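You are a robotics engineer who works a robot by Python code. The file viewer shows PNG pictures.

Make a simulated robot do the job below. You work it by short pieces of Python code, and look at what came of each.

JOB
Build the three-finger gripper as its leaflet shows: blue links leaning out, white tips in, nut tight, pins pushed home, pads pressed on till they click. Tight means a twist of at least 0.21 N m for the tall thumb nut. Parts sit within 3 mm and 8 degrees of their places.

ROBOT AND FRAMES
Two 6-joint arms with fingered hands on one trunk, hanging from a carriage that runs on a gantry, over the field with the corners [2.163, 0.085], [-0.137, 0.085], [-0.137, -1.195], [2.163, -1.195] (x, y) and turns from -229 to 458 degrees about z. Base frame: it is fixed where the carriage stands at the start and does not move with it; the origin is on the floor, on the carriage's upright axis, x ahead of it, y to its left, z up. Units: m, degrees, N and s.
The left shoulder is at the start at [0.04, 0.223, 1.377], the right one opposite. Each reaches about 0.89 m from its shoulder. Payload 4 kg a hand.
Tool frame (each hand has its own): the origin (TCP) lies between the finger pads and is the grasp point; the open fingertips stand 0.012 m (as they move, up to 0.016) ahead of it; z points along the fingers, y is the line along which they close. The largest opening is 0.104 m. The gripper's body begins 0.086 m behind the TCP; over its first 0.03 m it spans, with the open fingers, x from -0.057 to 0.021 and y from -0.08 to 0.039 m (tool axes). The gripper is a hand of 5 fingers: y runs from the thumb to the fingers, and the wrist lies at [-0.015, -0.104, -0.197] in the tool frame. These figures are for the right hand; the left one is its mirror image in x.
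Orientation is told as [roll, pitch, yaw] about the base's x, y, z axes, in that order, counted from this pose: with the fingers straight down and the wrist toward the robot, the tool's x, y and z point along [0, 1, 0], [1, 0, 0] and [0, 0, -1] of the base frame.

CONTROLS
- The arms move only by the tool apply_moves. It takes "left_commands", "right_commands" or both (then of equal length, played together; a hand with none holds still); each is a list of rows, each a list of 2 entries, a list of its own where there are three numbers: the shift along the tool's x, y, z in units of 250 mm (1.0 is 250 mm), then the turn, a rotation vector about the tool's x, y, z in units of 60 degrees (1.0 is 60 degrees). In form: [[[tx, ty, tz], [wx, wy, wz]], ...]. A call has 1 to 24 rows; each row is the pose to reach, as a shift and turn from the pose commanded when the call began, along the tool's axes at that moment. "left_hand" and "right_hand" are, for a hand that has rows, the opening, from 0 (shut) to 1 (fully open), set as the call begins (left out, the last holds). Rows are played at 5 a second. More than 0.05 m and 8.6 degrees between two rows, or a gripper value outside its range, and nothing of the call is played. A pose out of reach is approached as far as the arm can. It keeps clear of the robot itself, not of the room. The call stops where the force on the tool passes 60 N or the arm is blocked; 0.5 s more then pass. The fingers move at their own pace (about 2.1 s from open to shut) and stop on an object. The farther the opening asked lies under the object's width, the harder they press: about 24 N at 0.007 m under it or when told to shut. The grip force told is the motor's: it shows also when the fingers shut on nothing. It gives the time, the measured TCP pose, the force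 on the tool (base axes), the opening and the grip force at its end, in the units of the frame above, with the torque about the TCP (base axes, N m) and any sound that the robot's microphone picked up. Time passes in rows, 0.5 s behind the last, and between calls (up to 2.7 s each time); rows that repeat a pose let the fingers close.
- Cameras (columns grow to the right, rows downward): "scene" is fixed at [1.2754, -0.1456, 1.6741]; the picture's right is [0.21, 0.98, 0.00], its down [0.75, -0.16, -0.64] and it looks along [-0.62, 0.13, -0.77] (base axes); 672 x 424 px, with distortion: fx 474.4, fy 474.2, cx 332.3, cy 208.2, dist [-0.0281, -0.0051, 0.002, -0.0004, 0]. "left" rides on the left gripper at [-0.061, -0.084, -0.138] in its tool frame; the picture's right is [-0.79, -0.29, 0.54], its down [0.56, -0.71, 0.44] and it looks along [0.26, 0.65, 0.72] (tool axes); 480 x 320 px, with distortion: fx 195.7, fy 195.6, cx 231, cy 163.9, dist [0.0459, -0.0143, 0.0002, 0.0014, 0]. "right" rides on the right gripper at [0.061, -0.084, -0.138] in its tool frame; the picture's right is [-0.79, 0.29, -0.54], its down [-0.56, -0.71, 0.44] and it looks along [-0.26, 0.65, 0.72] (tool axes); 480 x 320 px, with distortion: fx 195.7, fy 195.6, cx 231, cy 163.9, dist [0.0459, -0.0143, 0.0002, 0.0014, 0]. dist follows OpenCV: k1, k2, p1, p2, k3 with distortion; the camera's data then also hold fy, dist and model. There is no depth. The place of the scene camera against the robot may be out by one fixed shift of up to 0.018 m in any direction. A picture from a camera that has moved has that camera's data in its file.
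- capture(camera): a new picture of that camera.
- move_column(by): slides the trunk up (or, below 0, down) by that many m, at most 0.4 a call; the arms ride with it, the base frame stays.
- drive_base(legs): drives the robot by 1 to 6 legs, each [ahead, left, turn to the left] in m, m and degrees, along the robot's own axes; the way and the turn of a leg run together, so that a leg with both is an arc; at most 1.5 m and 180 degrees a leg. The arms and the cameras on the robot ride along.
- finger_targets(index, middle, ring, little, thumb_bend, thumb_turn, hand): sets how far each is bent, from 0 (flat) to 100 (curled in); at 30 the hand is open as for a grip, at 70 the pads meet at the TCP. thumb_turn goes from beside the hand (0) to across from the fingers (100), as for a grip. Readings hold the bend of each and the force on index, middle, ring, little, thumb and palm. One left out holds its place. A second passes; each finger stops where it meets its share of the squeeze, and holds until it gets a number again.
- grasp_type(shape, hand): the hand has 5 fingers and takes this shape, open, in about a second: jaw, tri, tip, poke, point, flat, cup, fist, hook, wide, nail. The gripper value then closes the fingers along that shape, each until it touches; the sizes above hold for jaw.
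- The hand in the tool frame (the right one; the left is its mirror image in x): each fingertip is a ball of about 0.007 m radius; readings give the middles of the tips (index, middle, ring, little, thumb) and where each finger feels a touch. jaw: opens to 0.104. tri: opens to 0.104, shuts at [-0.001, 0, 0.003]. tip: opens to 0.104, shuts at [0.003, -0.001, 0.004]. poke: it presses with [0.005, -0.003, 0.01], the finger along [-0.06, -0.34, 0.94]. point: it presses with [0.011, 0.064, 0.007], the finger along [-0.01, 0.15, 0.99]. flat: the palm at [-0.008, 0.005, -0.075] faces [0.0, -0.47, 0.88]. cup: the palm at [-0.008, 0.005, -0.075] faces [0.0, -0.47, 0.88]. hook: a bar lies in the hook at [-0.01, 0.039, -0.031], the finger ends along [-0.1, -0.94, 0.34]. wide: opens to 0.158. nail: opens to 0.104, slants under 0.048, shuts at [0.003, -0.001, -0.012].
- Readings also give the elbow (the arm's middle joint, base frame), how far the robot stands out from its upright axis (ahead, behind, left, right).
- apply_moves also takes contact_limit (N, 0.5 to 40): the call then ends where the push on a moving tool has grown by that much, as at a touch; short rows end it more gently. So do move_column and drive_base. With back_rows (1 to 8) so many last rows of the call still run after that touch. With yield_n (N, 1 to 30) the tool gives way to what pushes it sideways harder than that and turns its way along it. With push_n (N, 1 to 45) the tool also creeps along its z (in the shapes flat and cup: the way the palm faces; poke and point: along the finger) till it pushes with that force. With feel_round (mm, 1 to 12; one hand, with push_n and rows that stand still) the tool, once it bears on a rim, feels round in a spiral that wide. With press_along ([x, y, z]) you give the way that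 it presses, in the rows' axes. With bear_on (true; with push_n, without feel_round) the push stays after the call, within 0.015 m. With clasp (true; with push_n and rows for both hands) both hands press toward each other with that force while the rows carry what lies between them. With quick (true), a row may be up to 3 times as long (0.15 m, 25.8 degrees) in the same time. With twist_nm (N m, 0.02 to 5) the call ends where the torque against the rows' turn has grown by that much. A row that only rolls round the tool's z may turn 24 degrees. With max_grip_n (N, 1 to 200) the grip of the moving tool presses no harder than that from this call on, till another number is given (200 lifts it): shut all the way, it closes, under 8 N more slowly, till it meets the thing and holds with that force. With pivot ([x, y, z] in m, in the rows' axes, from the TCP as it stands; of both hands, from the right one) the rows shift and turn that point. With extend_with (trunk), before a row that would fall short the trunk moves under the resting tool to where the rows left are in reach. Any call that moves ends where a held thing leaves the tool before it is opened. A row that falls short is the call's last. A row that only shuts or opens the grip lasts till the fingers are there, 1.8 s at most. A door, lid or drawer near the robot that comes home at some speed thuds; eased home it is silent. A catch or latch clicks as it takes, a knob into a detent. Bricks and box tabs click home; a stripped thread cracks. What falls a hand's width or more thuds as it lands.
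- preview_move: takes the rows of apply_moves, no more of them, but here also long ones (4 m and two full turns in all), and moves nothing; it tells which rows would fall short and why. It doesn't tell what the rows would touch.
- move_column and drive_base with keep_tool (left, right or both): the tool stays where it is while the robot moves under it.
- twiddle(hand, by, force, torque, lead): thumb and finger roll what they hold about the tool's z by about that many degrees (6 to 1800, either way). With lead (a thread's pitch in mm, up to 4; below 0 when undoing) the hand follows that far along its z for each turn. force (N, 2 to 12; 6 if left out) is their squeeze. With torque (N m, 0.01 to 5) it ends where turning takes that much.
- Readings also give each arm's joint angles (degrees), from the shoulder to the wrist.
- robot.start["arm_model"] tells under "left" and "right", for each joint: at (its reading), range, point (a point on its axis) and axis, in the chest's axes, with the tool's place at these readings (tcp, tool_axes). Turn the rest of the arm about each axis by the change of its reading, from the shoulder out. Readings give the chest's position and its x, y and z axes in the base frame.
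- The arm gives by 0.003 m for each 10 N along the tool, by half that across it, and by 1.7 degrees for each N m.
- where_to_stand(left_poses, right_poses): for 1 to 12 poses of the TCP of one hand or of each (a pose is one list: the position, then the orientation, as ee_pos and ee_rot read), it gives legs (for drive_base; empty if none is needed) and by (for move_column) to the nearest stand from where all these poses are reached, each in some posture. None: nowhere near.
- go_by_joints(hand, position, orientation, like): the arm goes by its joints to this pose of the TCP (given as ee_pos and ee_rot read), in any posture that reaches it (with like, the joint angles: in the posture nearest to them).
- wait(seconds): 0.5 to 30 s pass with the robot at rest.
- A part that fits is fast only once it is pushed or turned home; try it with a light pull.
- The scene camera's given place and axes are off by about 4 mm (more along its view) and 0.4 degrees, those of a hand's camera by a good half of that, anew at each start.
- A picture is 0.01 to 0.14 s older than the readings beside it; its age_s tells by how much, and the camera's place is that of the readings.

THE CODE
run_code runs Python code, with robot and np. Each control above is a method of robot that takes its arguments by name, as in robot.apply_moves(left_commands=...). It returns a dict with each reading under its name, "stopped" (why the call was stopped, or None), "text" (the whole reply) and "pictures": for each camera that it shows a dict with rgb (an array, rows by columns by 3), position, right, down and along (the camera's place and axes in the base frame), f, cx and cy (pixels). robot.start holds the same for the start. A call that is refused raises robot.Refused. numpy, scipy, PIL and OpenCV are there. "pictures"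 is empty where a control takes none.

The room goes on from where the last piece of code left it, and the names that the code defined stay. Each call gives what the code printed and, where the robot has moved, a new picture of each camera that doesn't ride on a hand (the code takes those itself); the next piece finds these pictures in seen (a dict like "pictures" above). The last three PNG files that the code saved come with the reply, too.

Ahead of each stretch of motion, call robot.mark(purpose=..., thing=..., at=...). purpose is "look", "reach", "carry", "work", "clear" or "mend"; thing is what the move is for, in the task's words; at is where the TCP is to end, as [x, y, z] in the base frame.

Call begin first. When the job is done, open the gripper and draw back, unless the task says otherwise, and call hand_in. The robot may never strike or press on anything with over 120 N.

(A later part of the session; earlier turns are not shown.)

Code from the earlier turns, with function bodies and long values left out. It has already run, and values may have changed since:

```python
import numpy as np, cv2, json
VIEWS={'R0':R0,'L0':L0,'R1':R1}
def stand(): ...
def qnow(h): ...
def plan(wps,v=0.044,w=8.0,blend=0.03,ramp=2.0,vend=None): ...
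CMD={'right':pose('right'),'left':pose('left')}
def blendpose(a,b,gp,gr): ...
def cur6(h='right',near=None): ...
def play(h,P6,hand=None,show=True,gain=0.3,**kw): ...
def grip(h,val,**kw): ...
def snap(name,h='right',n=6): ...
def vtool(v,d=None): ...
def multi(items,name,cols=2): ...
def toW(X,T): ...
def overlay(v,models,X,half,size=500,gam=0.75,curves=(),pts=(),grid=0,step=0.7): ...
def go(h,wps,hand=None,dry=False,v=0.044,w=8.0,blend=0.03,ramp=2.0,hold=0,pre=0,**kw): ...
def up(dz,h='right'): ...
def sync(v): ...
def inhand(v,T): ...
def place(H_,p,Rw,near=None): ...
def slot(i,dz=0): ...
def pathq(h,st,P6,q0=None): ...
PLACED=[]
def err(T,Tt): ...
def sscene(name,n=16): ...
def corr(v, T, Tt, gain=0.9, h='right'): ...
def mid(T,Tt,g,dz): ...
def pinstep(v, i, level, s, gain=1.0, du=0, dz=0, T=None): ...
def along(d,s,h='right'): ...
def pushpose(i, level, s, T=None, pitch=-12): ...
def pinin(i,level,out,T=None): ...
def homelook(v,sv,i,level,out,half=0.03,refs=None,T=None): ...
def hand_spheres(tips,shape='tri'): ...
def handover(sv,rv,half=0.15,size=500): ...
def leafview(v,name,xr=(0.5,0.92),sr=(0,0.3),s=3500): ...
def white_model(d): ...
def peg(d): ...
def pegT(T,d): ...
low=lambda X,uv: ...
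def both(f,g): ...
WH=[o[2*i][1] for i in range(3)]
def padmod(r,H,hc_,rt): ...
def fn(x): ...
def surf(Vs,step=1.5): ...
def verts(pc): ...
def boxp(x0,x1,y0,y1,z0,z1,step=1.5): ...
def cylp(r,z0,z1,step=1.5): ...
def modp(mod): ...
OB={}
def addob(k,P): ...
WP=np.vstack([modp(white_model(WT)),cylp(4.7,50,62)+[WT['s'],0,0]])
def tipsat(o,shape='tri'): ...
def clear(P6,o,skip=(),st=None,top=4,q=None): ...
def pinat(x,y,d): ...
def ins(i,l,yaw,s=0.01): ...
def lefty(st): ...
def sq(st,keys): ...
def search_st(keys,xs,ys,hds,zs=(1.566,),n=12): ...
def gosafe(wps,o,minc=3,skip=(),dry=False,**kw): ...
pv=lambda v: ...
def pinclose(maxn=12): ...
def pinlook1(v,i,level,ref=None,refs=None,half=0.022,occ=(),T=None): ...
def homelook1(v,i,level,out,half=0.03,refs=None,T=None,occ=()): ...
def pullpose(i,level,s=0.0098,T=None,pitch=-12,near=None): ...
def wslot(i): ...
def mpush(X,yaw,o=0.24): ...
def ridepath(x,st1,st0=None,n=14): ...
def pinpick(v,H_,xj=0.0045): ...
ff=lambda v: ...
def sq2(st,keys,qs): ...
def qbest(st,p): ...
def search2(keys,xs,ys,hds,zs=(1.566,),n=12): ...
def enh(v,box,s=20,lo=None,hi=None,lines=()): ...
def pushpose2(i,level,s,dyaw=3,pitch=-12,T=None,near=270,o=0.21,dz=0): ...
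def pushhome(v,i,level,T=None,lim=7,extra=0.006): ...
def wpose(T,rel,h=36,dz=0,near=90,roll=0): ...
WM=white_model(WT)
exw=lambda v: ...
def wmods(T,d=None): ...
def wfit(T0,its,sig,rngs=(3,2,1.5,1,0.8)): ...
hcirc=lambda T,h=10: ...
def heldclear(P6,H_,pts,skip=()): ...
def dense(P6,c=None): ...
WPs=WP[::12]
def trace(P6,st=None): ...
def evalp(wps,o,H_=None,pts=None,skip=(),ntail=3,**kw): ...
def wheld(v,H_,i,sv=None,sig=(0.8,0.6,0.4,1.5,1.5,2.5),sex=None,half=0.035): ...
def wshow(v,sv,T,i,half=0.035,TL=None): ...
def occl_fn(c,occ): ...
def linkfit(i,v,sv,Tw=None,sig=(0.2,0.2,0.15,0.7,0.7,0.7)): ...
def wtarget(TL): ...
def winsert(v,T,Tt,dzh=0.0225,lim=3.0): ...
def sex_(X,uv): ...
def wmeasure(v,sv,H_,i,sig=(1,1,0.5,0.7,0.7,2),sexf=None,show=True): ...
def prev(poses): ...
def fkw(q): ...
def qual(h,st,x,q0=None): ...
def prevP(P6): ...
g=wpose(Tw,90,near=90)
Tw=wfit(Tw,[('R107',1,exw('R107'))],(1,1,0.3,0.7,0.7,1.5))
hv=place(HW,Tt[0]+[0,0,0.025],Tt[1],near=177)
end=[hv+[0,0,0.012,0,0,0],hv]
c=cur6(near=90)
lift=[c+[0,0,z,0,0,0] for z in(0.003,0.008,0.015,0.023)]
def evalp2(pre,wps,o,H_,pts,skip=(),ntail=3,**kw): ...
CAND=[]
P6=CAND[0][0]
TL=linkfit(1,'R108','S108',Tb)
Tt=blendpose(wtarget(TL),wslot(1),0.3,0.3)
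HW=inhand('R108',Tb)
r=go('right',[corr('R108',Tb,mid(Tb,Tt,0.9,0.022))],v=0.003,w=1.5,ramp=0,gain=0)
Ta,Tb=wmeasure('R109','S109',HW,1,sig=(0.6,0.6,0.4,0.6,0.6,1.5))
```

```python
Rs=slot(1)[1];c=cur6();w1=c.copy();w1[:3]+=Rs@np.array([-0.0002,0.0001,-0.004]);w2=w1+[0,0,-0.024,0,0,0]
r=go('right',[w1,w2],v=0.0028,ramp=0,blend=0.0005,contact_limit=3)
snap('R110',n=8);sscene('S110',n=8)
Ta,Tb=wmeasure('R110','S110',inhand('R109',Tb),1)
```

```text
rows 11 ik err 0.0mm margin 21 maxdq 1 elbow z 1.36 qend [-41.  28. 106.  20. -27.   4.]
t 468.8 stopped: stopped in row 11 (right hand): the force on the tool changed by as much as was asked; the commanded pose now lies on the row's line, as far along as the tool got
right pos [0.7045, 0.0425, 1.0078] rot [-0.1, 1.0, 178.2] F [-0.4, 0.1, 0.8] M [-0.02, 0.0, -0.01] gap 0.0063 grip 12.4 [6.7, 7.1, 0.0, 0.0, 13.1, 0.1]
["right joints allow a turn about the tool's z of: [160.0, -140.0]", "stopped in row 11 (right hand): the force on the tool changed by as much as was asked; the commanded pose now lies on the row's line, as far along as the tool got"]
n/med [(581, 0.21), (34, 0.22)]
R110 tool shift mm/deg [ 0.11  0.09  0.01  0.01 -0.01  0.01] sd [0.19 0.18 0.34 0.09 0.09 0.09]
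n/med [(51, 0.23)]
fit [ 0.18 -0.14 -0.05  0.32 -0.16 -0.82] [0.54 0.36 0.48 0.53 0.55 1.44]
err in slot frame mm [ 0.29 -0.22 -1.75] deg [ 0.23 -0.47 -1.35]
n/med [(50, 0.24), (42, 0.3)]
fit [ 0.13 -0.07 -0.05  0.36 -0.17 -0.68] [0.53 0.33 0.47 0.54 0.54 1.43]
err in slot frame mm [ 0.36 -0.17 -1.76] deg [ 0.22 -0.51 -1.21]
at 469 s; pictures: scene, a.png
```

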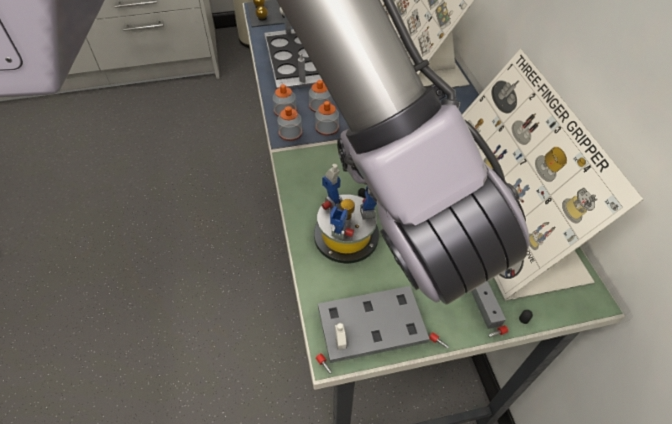

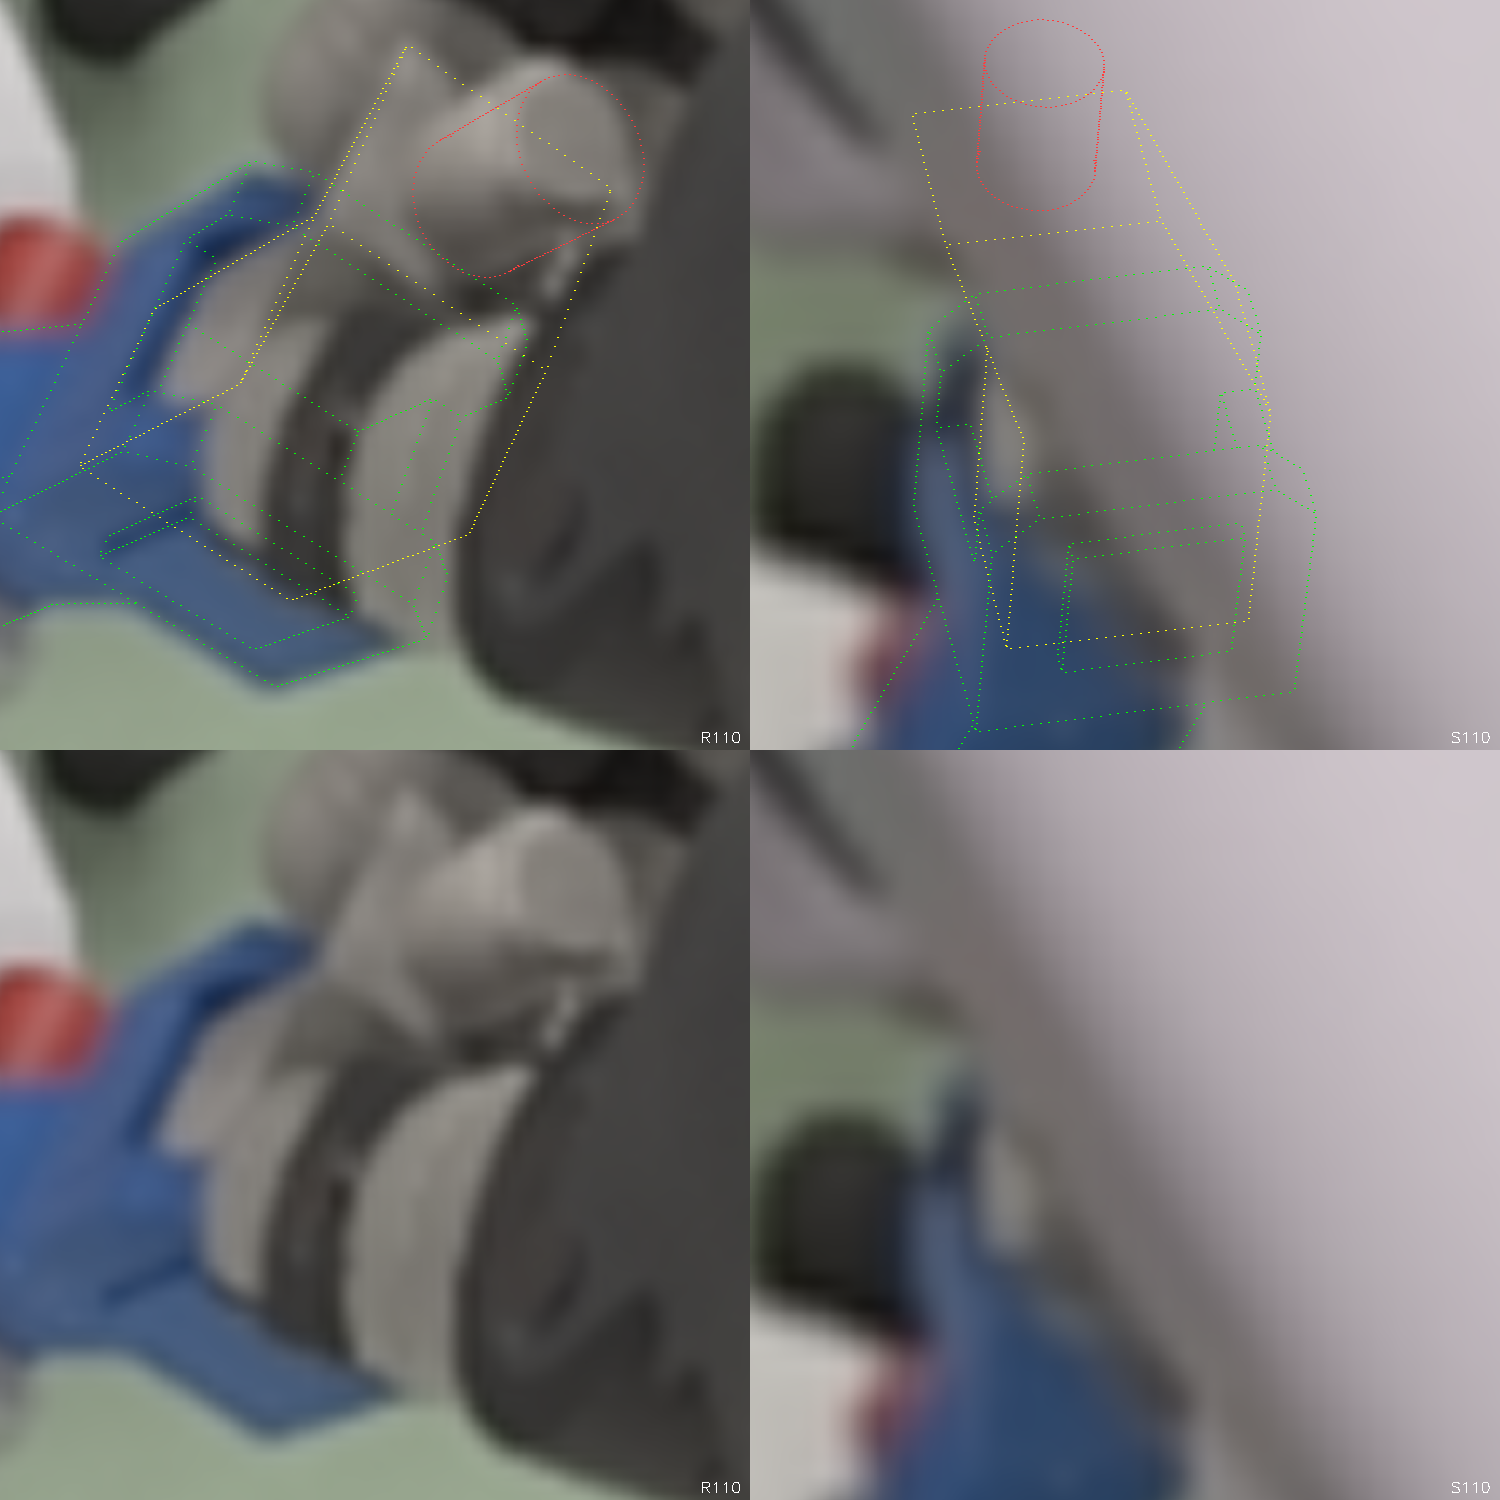

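```python
sync('R110')
robot.mark(purpose='clear',thing='white tip in slot 1',at=[0.705,0.043,1.05])
r=grip('right',0.28)
addob('wslot1',toW(WP,wslot(1)));PLACED.append((WM,wslot(1)))
g=wpose((WH[0][0]+[-0.0009,-0.0009,0],np.eye(3)),270,near=270);c=cur6(near=180);CAND=[]
for mids in ([[0.74,0.04,1.052,0,0,215],[0.80,0.01,1.03,0,0,245],[0.87,-0.04,0.96,0,0,262]],[[0.72,0.03,1.052,0,0,225],[0.78,0.0,1.035,0,0,255],[0.86,-0.04,0.96,0,0,266]],[[0.76,0.03,1.05,0,0,205],[0.82,-0.01,0.98,0,0,235]]):
    wps=[c+[0,0,0.046,0,0,0]]+[np.array(m,float) for m in mids]+[g+[-0.015,0,0.04,0,0,-2],g+[0,0,0.036,0,0,0]];CAND.append(wps);evalp(wps,0.28)
```

```text
t 470.5 stopped: None
right pos [0.7049, 0.0423, 1.0073] rot [-0.1, 1.1, 178.2] F [0.2, 0.0, 0.1] M [-0.01, -0.02, 0.03] gap 0.0289 grip 0.1 [0.1, 0.1, 0.0, 0.0, 0.1, 0.0]
["right joints allow a turn about the tool's z of: [160.0, -140.0]"]
  meas-cmd mm [ 0.2 -0.5 -0.3]
15 (6, 15) [('wslot1', 7.9, 'index'), ('link1', 9.8, 'middle')] None
17 (11, 13) [('wslot1', 7.9, 'index'), ('link1', 9.8, 'middle')] None
14 (2, 22) [('wslot1', 7.7, 'index'), ('link1', 9.8, 'middle')] None
at 470 s; pictures: scene
```

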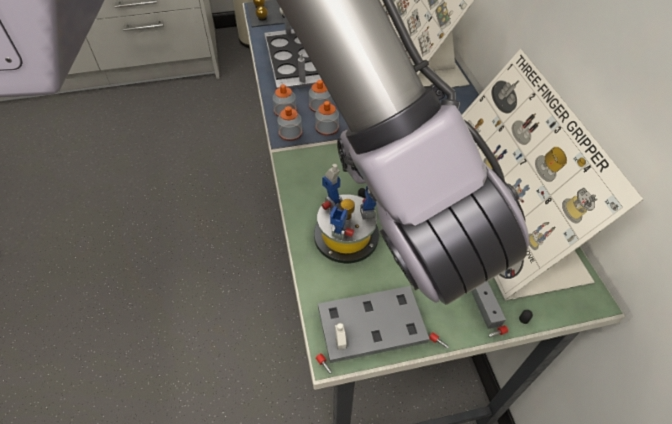

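```python
wps=CAND[1];P6=gosafe(wps,0.28,dry=True,blend=0.015);assert prevP(P6)
robot.mark(purpose='reach',thing='white tip',at=g[:3].round(3).tolist())
r=gosafe(wps,0.28,minc=4,blend=0.015)
snap('R111');sscene('S111',n=10)
Tw=wfit(WH[0],[('R111',1,exw('R111'))],(3,3,0.5,0.5,0.5,1));print(Tw[0]-WH[0][0])
multi([overlay('R111',wmods(Tw),Tw[0]+[0,0,0.035],0.045,750),overlay('S111',wmods(wslot(2))+wmods(wslot(1)),np.array([0.69,0.01,0.98]),0.075,750)],'a.png',2)
```

```text
clear [('wslot1', 7.9, 'index', 0), ('white0', 12.8, 'thumb', 16), ('link1', 25.2, 'middle', 0), ('link0', 26.8, 'middle', 10)]
rows 17 ik err 0.0mm margin 17 maxdq 13 elbow z 1.38 qend [ -48.   26.   98.   67.  -60. -120.]
preview: every row is in reach
clear [('wslot1', 7.9, 'index', 0), ('white0', 12.8, 'thumb', 16), ('link1', 25.2, 'middle', 0), ('link0', 26.8, 'middle', 10)]
rows 17 ik err 0.0mm margin 17 maxdq 13 elbow z 1.38 qend [ -48.   26.   98.   67.  -60. -120.]
t 474.4 stopped: None
right pos [0.9361, -0.067, 0.9279] rot [0.1, -0.3, -90.1] F [-0.5, 0.5, 0.7] M [-0.01, -0.03, 0.02] gap 0.0287 grip 0.1 [0.0, 0.0, 0.0, 0.0, 0.0, 0.0]
["right joints allow a turn about the tool's z of: [230.0, -70.0]"]
  meas-cmd mm [ 1.  -0.7 -0.5]
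n/med [(82, 0.18), (22, 0.17)]
fit [-1.02 -0.72  0.06 -0.15 -0.31 -0.33] [0.33 0.45 0.48 0.44 0.39 0.76]
[-1.02495272e-03 -7.15859111e-04  6.26558615e-05]
at 474 s; pictures: scene, a.png
```

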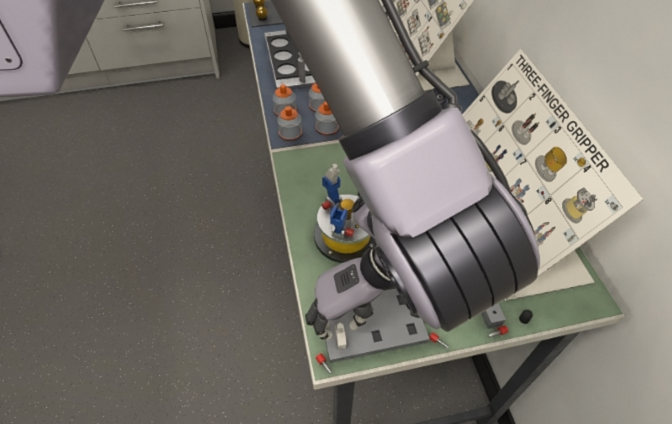

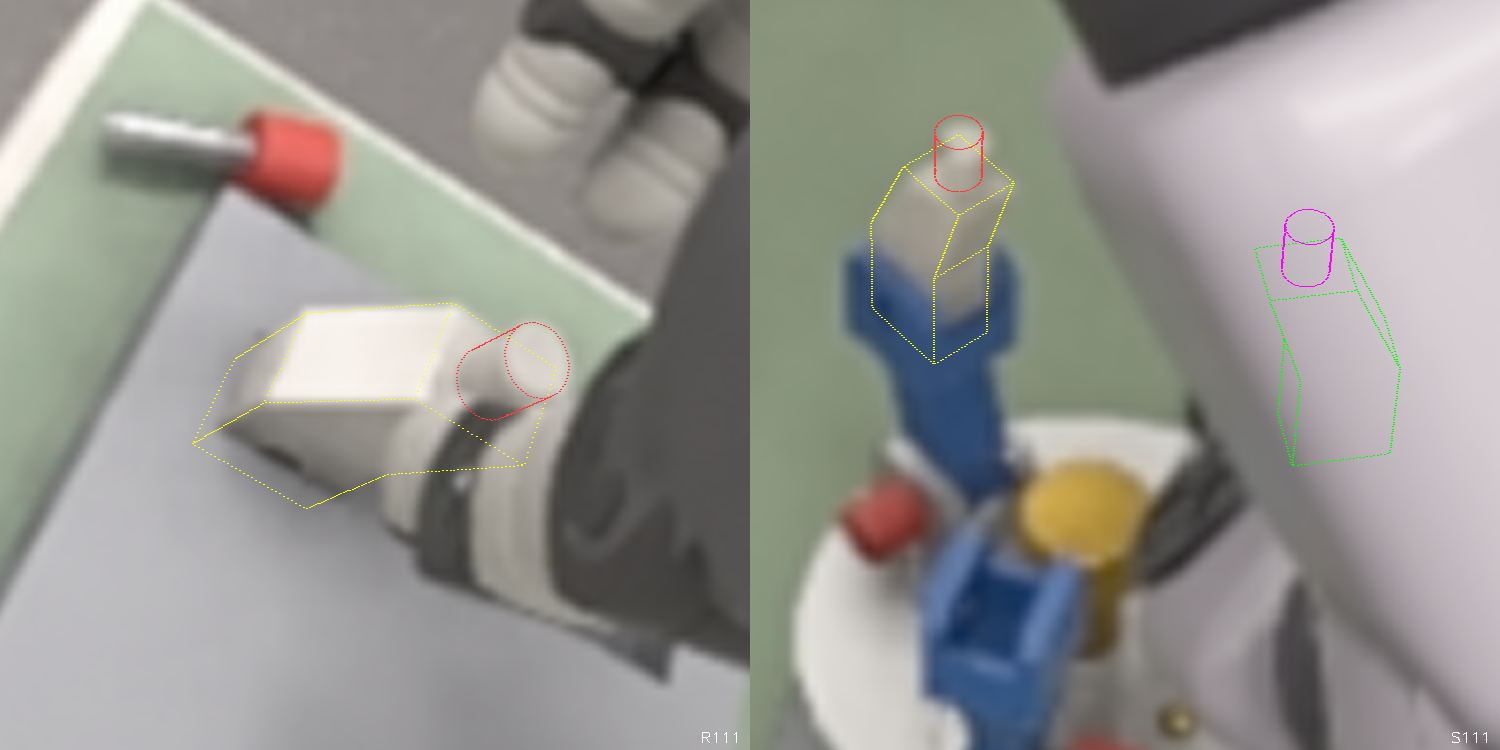

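```python
sync('R111');Tw=(Tw[0],np.eye(3));g=wpose(Tw,270,near=270)
r=gosafe([g+[0,0,0.025,0,0,0],g],0.28,skip=('white0',),v=0.012,blend=0.005,ramp=1.5)
r=grip('right',0,max_grip_n=12)
if r['right_finger_force']<8: r=play('right',[cur6()]*3,gain=0)
print(np.array(r['right_fingertips'])[[0,1,4]]*1e3)
snap('R112')
Tw=wfit(Tw,[('R112',1,exw('R112'))],(1,1,0.3,0.7,0.7,1.5));HW=inhand('R112',Tw);print(HW[0]*1e3,HW[1].round(3))
multi([overlay('R112',wmods(Tw),Tw[0]+[0,0,0.035],0.04,750)],'a.png',1)
OB.pop('white0');sync('R112')
Tt=wslot(0);hv=place(HW,Tt[0]+[0,0,0.025],Tt[1],near=237);print(hv);end=[hv+[0,0,0.012,0,0,0],hv]
c=cur6(near=270);lift=[c+[0,0,z,0,0,0] for z in(0.003,0.008,0.015,0.023)];CAND=[]
for mids in ([[0.92,-0.064,0.94,0,0,268],[0.84,-0.05,0.98,0,0,260],[0.785,-0.035,1.047,0,0,250]],[[0.92,-0.064,0.94,0,0,268],[0.79,-0.04,1.047,0,0,255]]):
    CAND.append(evalp2(lift,[np.array(m,float) for m in mids]+end,0.1,HW,WPs,ntail=2))
```

```text
clear [('tray', 16.3, 'index', 4), ('table', 35.8, 'middle', 4)]
rows 5 ik err 0.1mm margin 19 maxdq 3 elbow z 1.36 qend [ -42.   23.   88.   67.  -61. -126.]
t 475.9 stopped: None
right pos [0.9358, -0.0656, 0.8941] rot [0.1, -0.3, -90.1] F [-0.6, -0.2, -0.3] M [0.0, -0.01, -0.01] gap 0.0287 grip 0.0 [0.1, 0.1, 0.0, 0.0, 0.1, 0.1]
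["right joints allow a turn about the tool's z of: [80.0, -70.0]"]
  meas-cmd mm [0.8 0.5 1.6]
t 477.2 stopped: None
right pos [0.9358, -0.0656, 0.8942] rot [0.1, -0.3, -90.1] F [0.3, 0.4, 1.3] M [-0.03, 0.02, 0.0] gap 0.0086 grip 11.9 [1.2, 1.7, 0.1, 0.0, 3.1, 0.0]
["right joints allow a turn about the tool's z of: [80.0, -70.0]"]
  meas-cmd mm [0.5 0.3 1.2]
[[  6.7  12.    3.8]
 [ -9.7  11.8   3.7]
 [  0.1 -14.3   3.3]]
n/med [(54, 0.17)]
fit [ 0.05 -0.08  0.01 -0.21 -0.19  0.03] [0.34 0.46 0.3  0.58 0.61 1.04]
[ 1.45464281 -0.22296022 41.09497531] [[ 1.    -0.001 -0.002]
 [-0.001 -1.    -0.   ]
 [-0.002  0.    -1.   ]]
[ 7.43802742e-01 -2.69307351e-02  1.03580275e+00 -1.25878604e-01
  1.63979148e-02  2.37338930e+02]
12 (17, 11) [('tray', 20.8, 'index'), ('link0', 35.0, 'index')] (np.float64(16.8), 'link0', 19)
13 (16, 9) [('tray', 20.8, 'index'), ('link0', 35.0, 'index')] (np.float64(16.7), 'link0', 24)
at 477 s; pictures: scene, a.png
```

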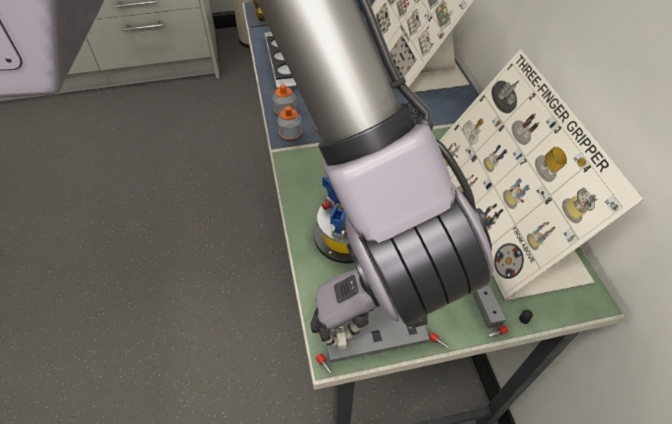

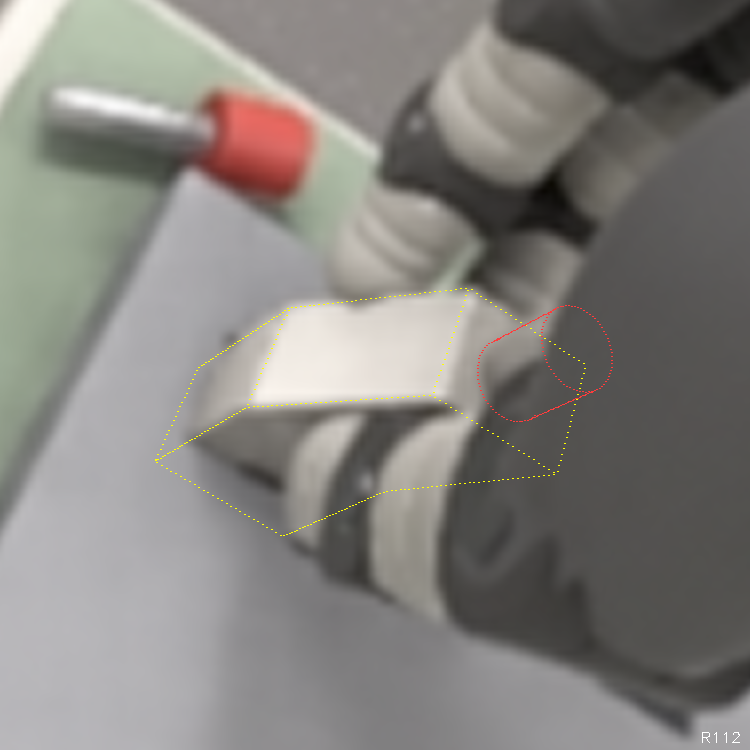

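```python
P6=np.r_[[c],CAND[0][0]];assert prevP(P6)
robot.mark(purpose='carry',thing='white tip',at=(hv[:3]-[0,0,0.025]).round(3).tolist())
r=play('right',P6)
snap('R113',n=10);sscene('S113',n=10);print(VIEWS['R113']['tips'][[0,1,4]]*1e3)
Ta,Tb=wmeasure('R113','S113',HW,0,sig=(1,1,0.5,1.2,1.2,2.5))
```

```text
preview: every row is in reach
t 480.3 stopped: None
right pos [0.7414, -0.0279, 1.0357] rot [0.0, -0.1, -122.2] F [0.7, -0.8, 0.3] M [-0.01, -0.04, 0.01] gap 0.0068 grip 12.2 [5.4, 6.7, 0.0, 0.1, 12.2, 0.0]
["right joints allow a turn about the tool's z of: [210.0, -70.0]"]
  meas-cmd mm [-2.4 -1.  -0.1]
[[  6.7  12.    3.8]
 [ -9.9  11.6   4.3]
 [  0.  -11.8   2.4]]
n/med [(464, 0.2), (29, 0.21)]
R113 tool shift mm/deg [-0.7  -0.28  0.35 -0.01  0.06  0.03] sd [0.26 0.22 0.43 0.09 0.09 0.09]
n/med [(84, 0.08)]
fit [-0.46 -0.91  0.11 -0.18 -0.02 -2.01] [0.32 0.23 0.48 0.49 0.56 0.96]
err in slot frame mm [-1.63 -2.77 25.18] deg [-0.26 -0.12 -1.56]
n/med [(83, 0.09), (62, 0.47)]
fit [-0.29 -0.75  0.32 -0.03 -0.07 -1.85] [0.31 0.22 0.47 0.49 0.56 0.94]
err in slot frame mm [-1.58 -2.55 25.4 ] deg [-0.11 -0.09 -1.4 ]
at 480 s; pictures: scene, a.png
```

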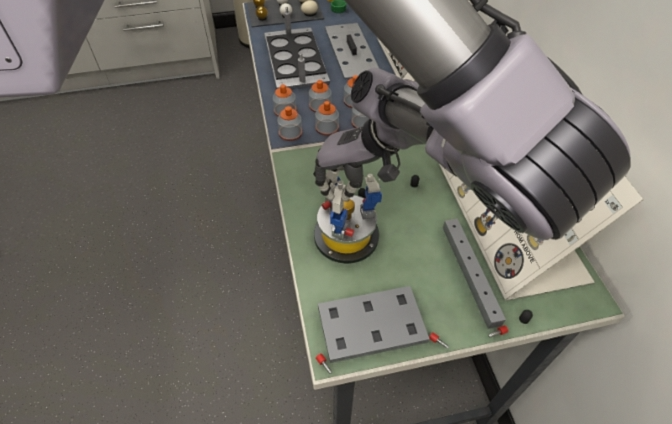

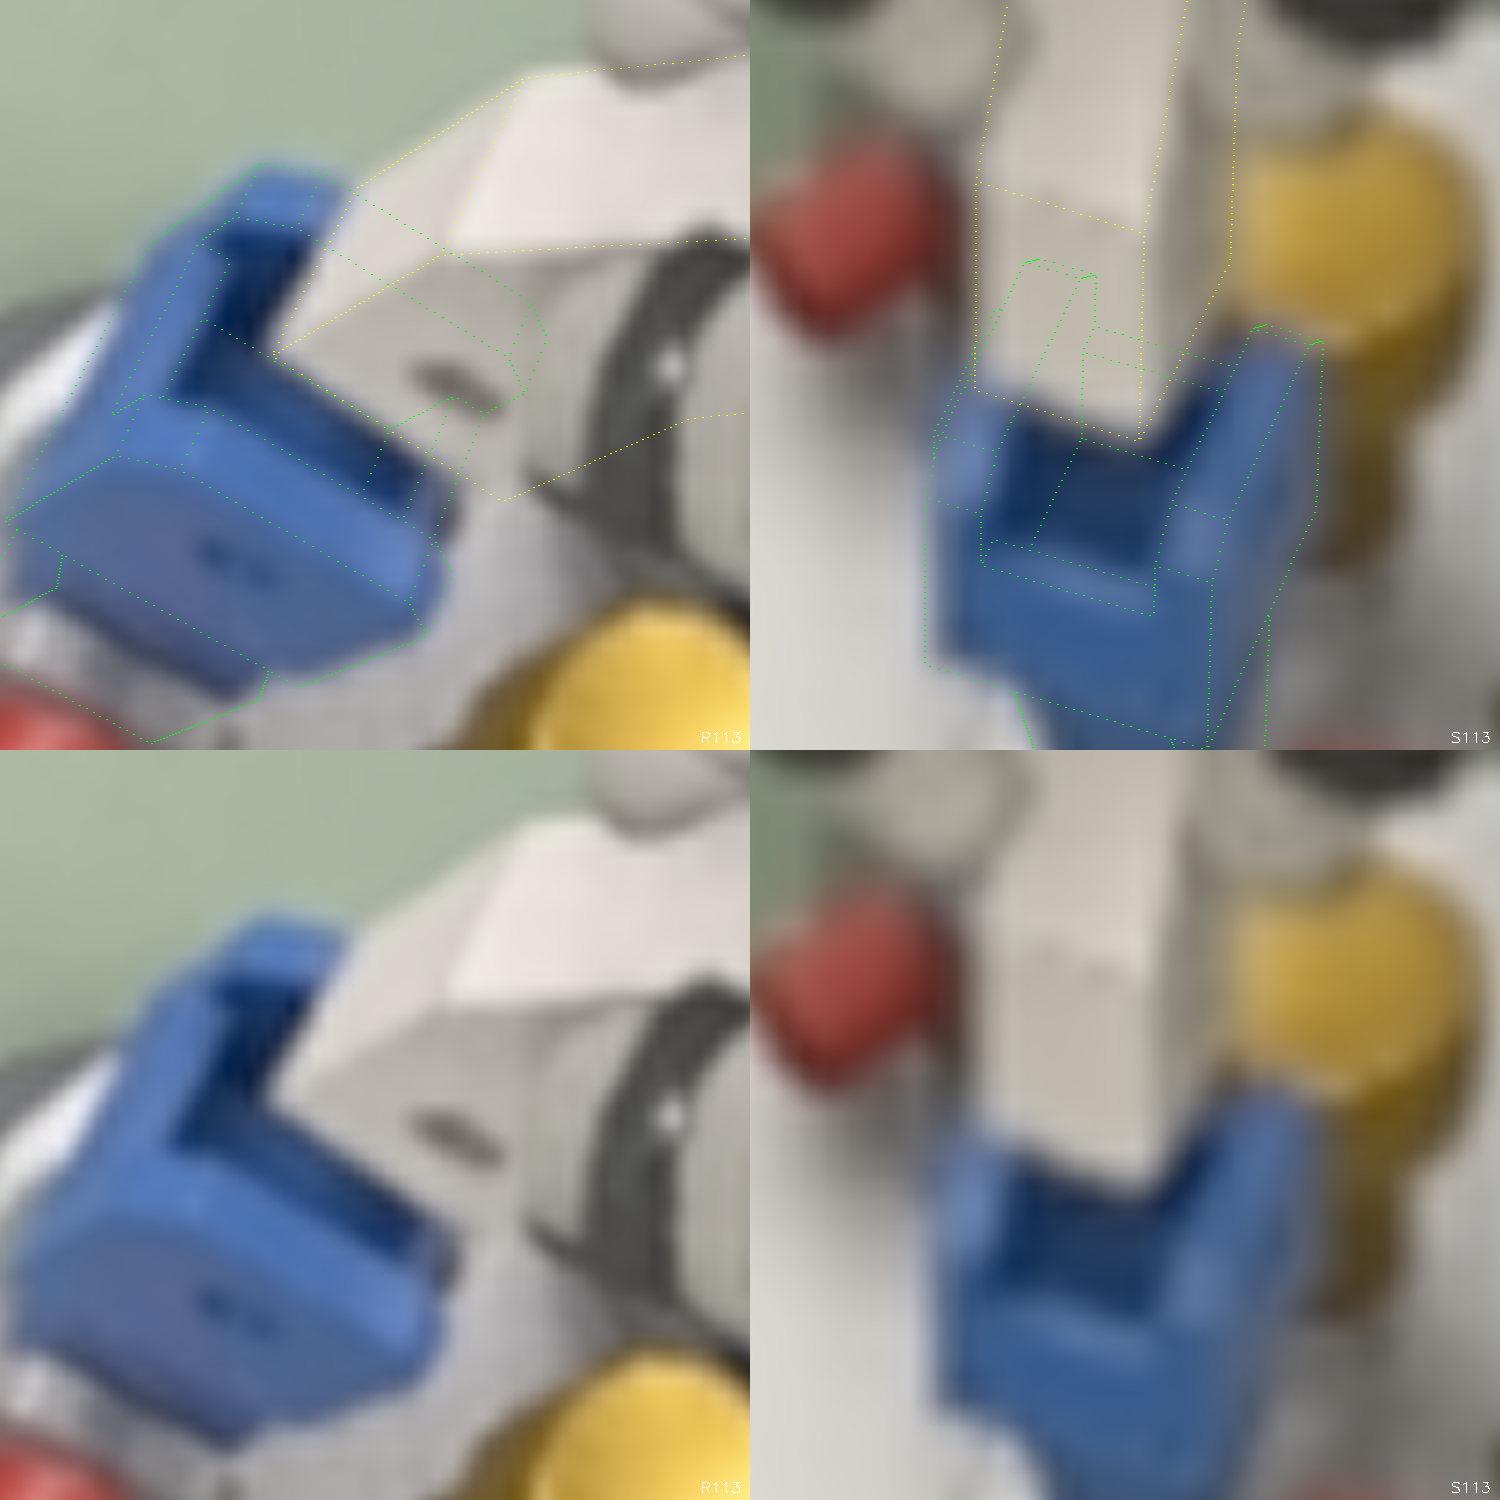

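```python
import inspect
TL=linkfit(0,'R113','S113',Tb);Tt=blendpose(wtarget(TL),wslot(0),0.3,0.3);HW=inhand('R113',Tb);CMD['right']=vtool('R113')
tgt=corr('R113',Tb,mid(Tb,Tt,0.9,0.022))
print(tgt, cur6())
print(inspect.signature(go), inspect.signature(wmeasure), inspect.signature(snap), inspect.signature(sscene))
```

```text
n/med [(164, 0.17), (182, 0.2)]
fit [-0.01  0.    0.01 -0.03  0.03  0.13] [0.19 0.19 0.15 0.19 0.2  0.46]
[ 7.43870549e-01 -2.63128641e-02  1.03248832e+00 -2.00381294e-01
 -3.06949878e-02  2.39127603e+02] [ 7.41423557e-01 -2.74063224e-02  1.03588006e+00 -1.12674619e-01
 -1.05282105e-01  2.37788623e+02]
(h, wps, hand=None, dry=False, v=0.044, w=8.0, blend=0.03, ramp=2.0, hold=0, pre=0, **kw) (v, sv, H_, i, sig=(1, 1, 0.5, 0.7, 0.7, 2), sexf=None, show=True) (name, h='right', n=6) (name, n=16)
at 480 s; pictures: none, as the robot has not moved
```

```python
r=go('right',[tgt],v=0.003,w=1.5,ramp=0,gain=0)
print(r['stopped'], r.get('right'))
snap('R114');sscene('S114')
Tc=wmeasure('R114','S114',HW,0)
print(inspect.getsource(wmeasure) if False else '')
```

```text
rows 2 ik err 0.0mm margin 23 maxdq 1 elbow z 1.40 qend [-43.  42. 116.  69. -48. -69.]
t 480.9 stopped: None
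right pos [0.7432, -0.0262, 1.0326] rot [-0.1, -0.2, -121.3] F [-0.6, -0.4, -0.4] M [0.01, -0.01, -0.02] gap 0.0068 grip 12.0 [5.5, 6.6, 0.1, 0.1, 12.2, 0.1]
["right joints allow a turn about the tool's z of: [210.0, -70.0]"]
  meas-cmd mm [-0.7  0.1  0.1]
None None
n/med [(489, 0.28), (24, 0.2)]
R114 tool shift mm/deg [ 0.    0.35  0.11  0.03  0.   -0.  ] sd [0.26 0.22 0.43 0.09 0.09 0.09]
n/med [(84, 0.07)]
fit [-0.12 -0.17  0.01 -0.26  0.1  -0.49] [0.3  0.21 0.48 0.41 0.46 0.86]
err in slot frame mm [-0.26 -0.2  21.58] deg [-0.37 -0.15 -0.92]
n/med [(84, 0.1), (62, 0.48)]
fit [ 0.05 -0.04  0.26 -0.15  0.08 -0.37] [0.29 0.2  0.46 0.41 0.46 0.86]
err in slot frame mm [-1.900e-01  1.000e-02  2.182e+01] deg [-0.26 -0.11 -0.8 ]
at 481 s; pictures: scene, a.png
```

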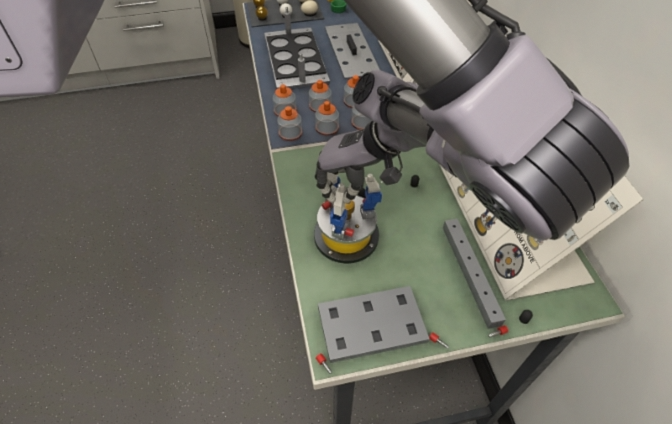

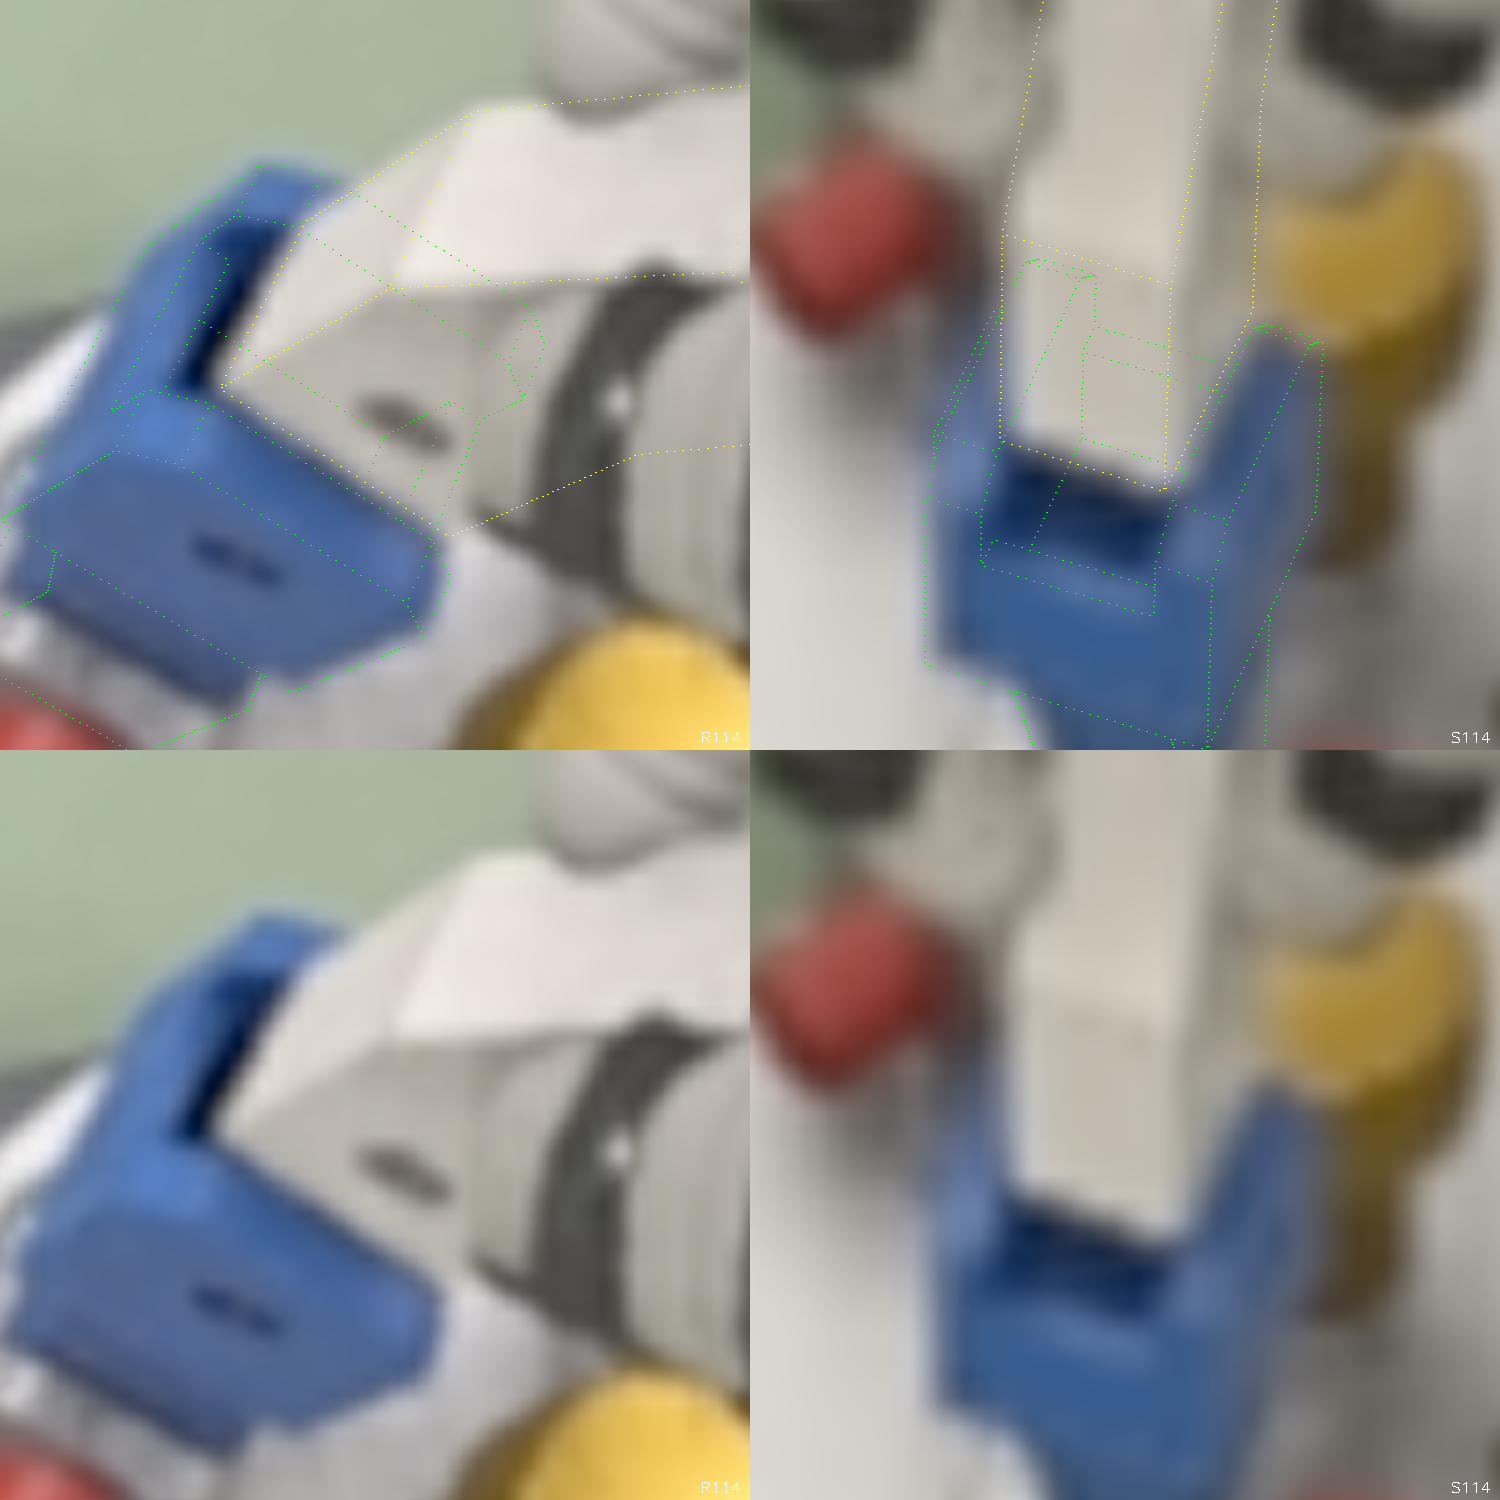

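```python
print(type(Tc))
c=cur6()
r=go('right',[up(-0.027)],v=0.0028,ramp=0,gain=0,contact_limit=3)
snap('R115');sscene('S115')
Td=wmeasure('R115','S115',HW,0)
```

```text
<class 'tuple'>
rows 10 ik err 0.1mm margin 23 maxdq 1 elbow z 1.38 qend [-39.  37. 111.  69. -51. -74.]
t 482.0 stopped: stopped in row 3 (right hand): the force on the tool changed by as much as was asked; the commanded pose now lies on the row's line, as far along as the tool got
right pos [0.7445, -0.025, 1.0295] rot [-0.1, -0.1, -121.3] F [-0.4, 1.0, 2.1] M [-0.01, -0.03, 0.0] gap 0.0068 grip 11.9 [5.7, 6.9, 0.1, 0.0, 12.7, 0.0]
["right joints allow a turn about the tool's z of: [210.0, -70.0]", "stopped in row 3 (right hand): the force on the tool changed by as much as was asked; the commanded pose now lies on the row's line, as far along as the tool got"]
n/med [(477, 0.3), (23, 0.29)]
R115 tool shift mm/deg [ 0.21 -0.21  0.1  -0.01 -0.01  0.  ] sd [0.26 0.22 0.43 0.09 0.09 0.09]
n/med [(86, 0.08)]
fit [ 0.    0.07  0.02  0.19 -0.17 -1.13] [0.3  0.22 0.48 0.41 0.48 0.9 ]
err in slot frame mm [ 0.17  0.71 19.01] deg [ 0.18 -0.13 -1.59]
n/med [(86, 0.09), (50, 0.35)]
fit [ 0.12  0.19  0.21  0.24 -0.14 -1.02] [0.29 0.2  0.46 0.4  0.47 0.86]
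err in slot frame mm [ 0.21  0.88 19.2 ] deg [ 0.21 -0.08 -1.48]
at 482 s; pictures: scene, a.png
```

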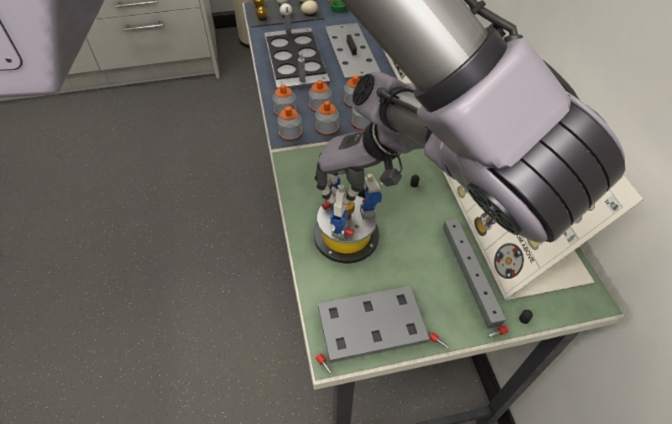

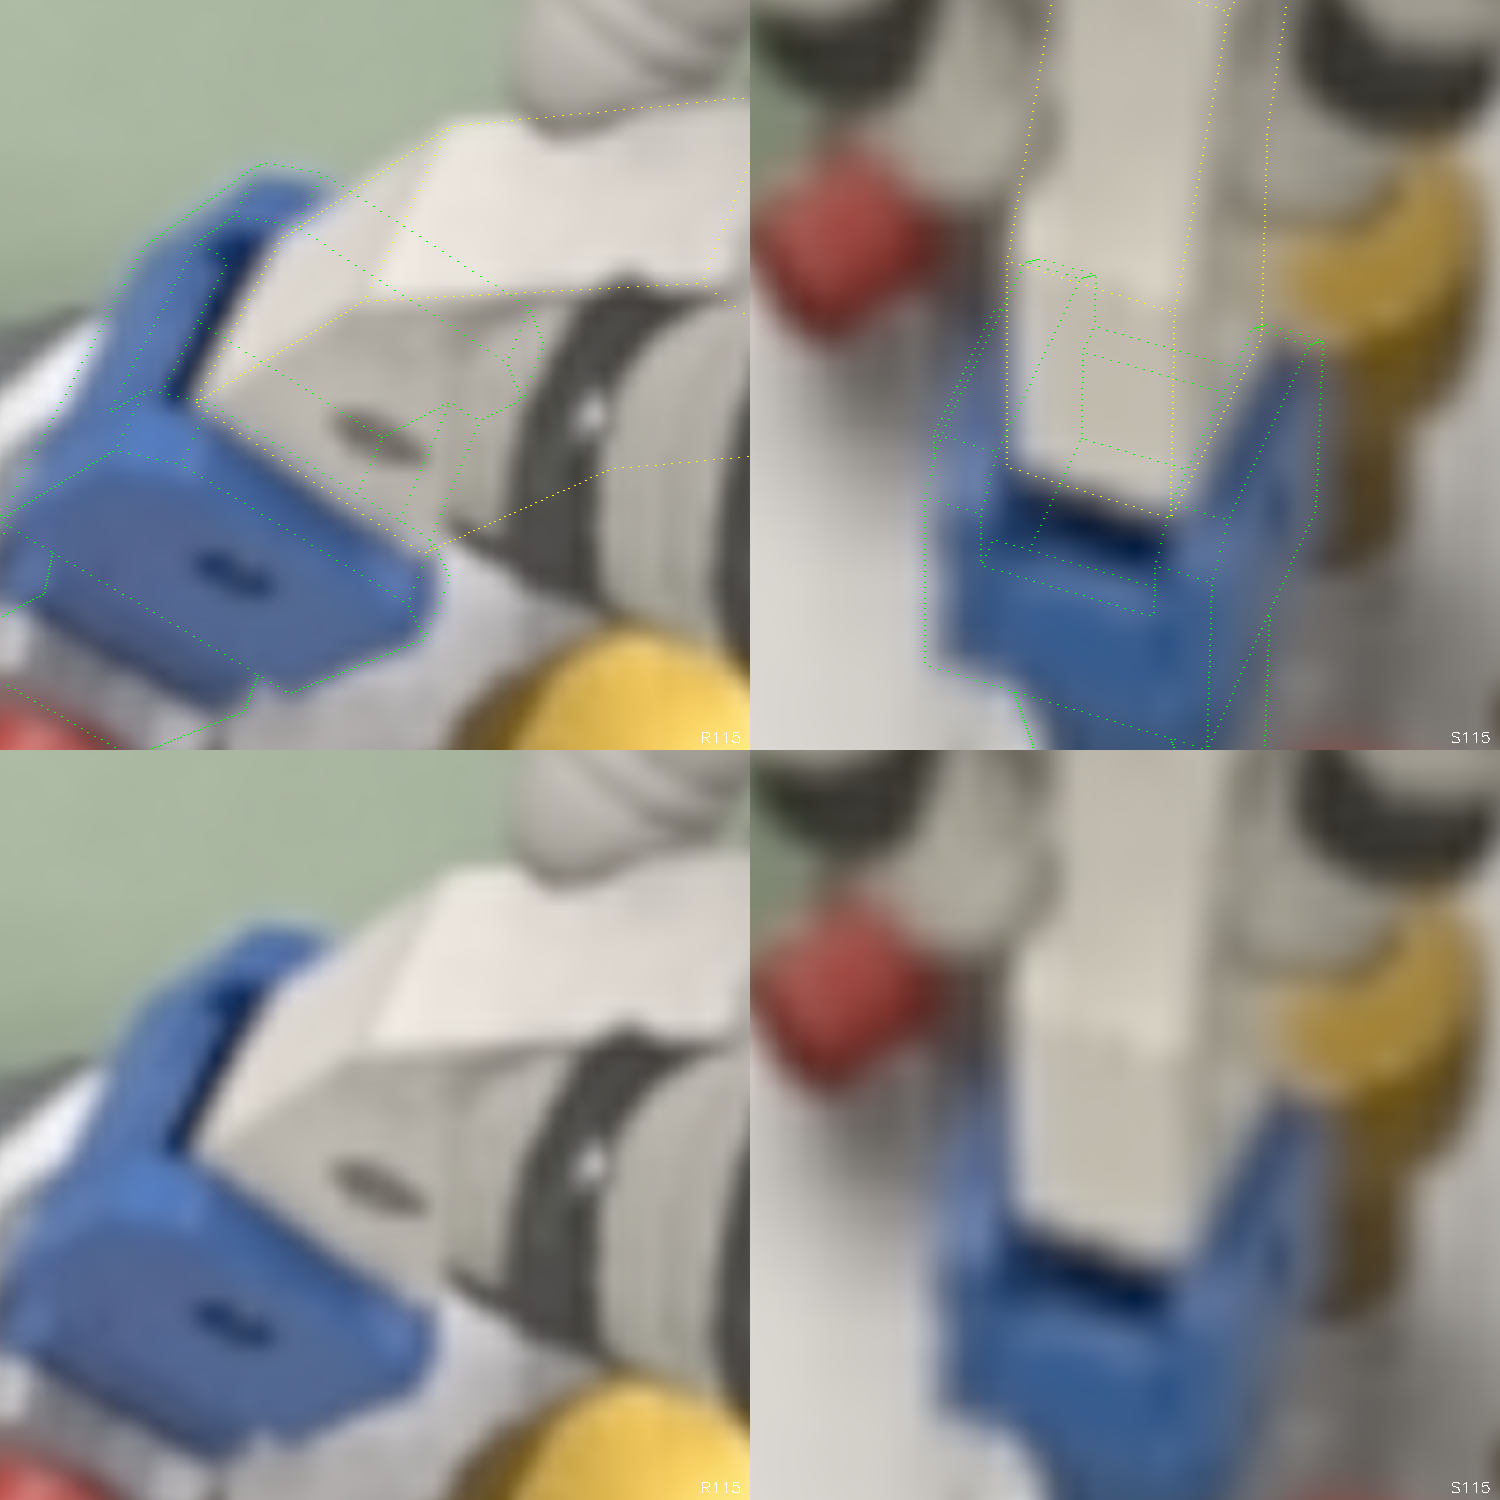

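```python
th=np.radians(327.4);U0=np.array([np.cos(th),np.sin(th),0]);W0=np.array([-np.sin(th),np.cos(th),0])
c=cur6();print(c)
t=c.copy();t[:3]+=-0.0014*W0-0.0002*U0+np.array([0,0,0.0003]);t[5]+=0.7
r=go('right',[t],v=0.002,ramp=0,gain=0,w=1.0)
snap('R116');sscene('S116')
Td=wmeasure('R116','S116',HW,0)
```

```text
[ 7.44500000e-01 -2.50000000e-02  1.02950000e+00 -2.00381294e-01
 -3.06949878e-02  2.39127603e+02]
rows 1 ik err 0.0mm margin 24 maxdq 1 elbow z 1.40 qend [-42.  42. 116.  69. -49. -70.]
t 482.6 stopped: None
right pos [0.7431, -0.0273, 1.0288] rot [0.0, -0.1, -120.5] F [-0.3, 0.6, -0.2] M [0.0, 0.01, 0.02] gap 0.0068 grip 12.0 [5.6, 6.8, 0.0, 0.0, 12.4, 0.1]
["right joints allow a turn about the tool's z of: [220.0, -70.0]"]
  meas-cmd mm [-0.5 -1.2 -1. ]
n/med [(468, 0.21), (25, 0.3)]
R116 tool shift mm/deg [ 0.27  0.32  0.08  0.03 -0.02 -0.  ] sd [0.26 0.22 0.43 0.09 0.09 0.09]
n/med [(86, 0.07)]
fit [-0.09 -0.1   0.02 -0.08  0.   -0.58] [0.3  0.21 0.48 0.4  0.46 0.84]
err in slot frame mm [ 0.17 -1.03 18.92] deg [-0.09 -0.14 -0.14]
n/med [(85, 0.09), (47, 0.45)]
fit [-0.04 -0.04  0.16 -0.02  0.01 -0.44] [0.29 0.2  0.46 0.4  0.46 0.84]
err in slot frame mm [ 0.18 -0.96 19.06] deg [-0.04 -0.11 -0.  ]
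at 483 s; pictures: scene, a.png
```

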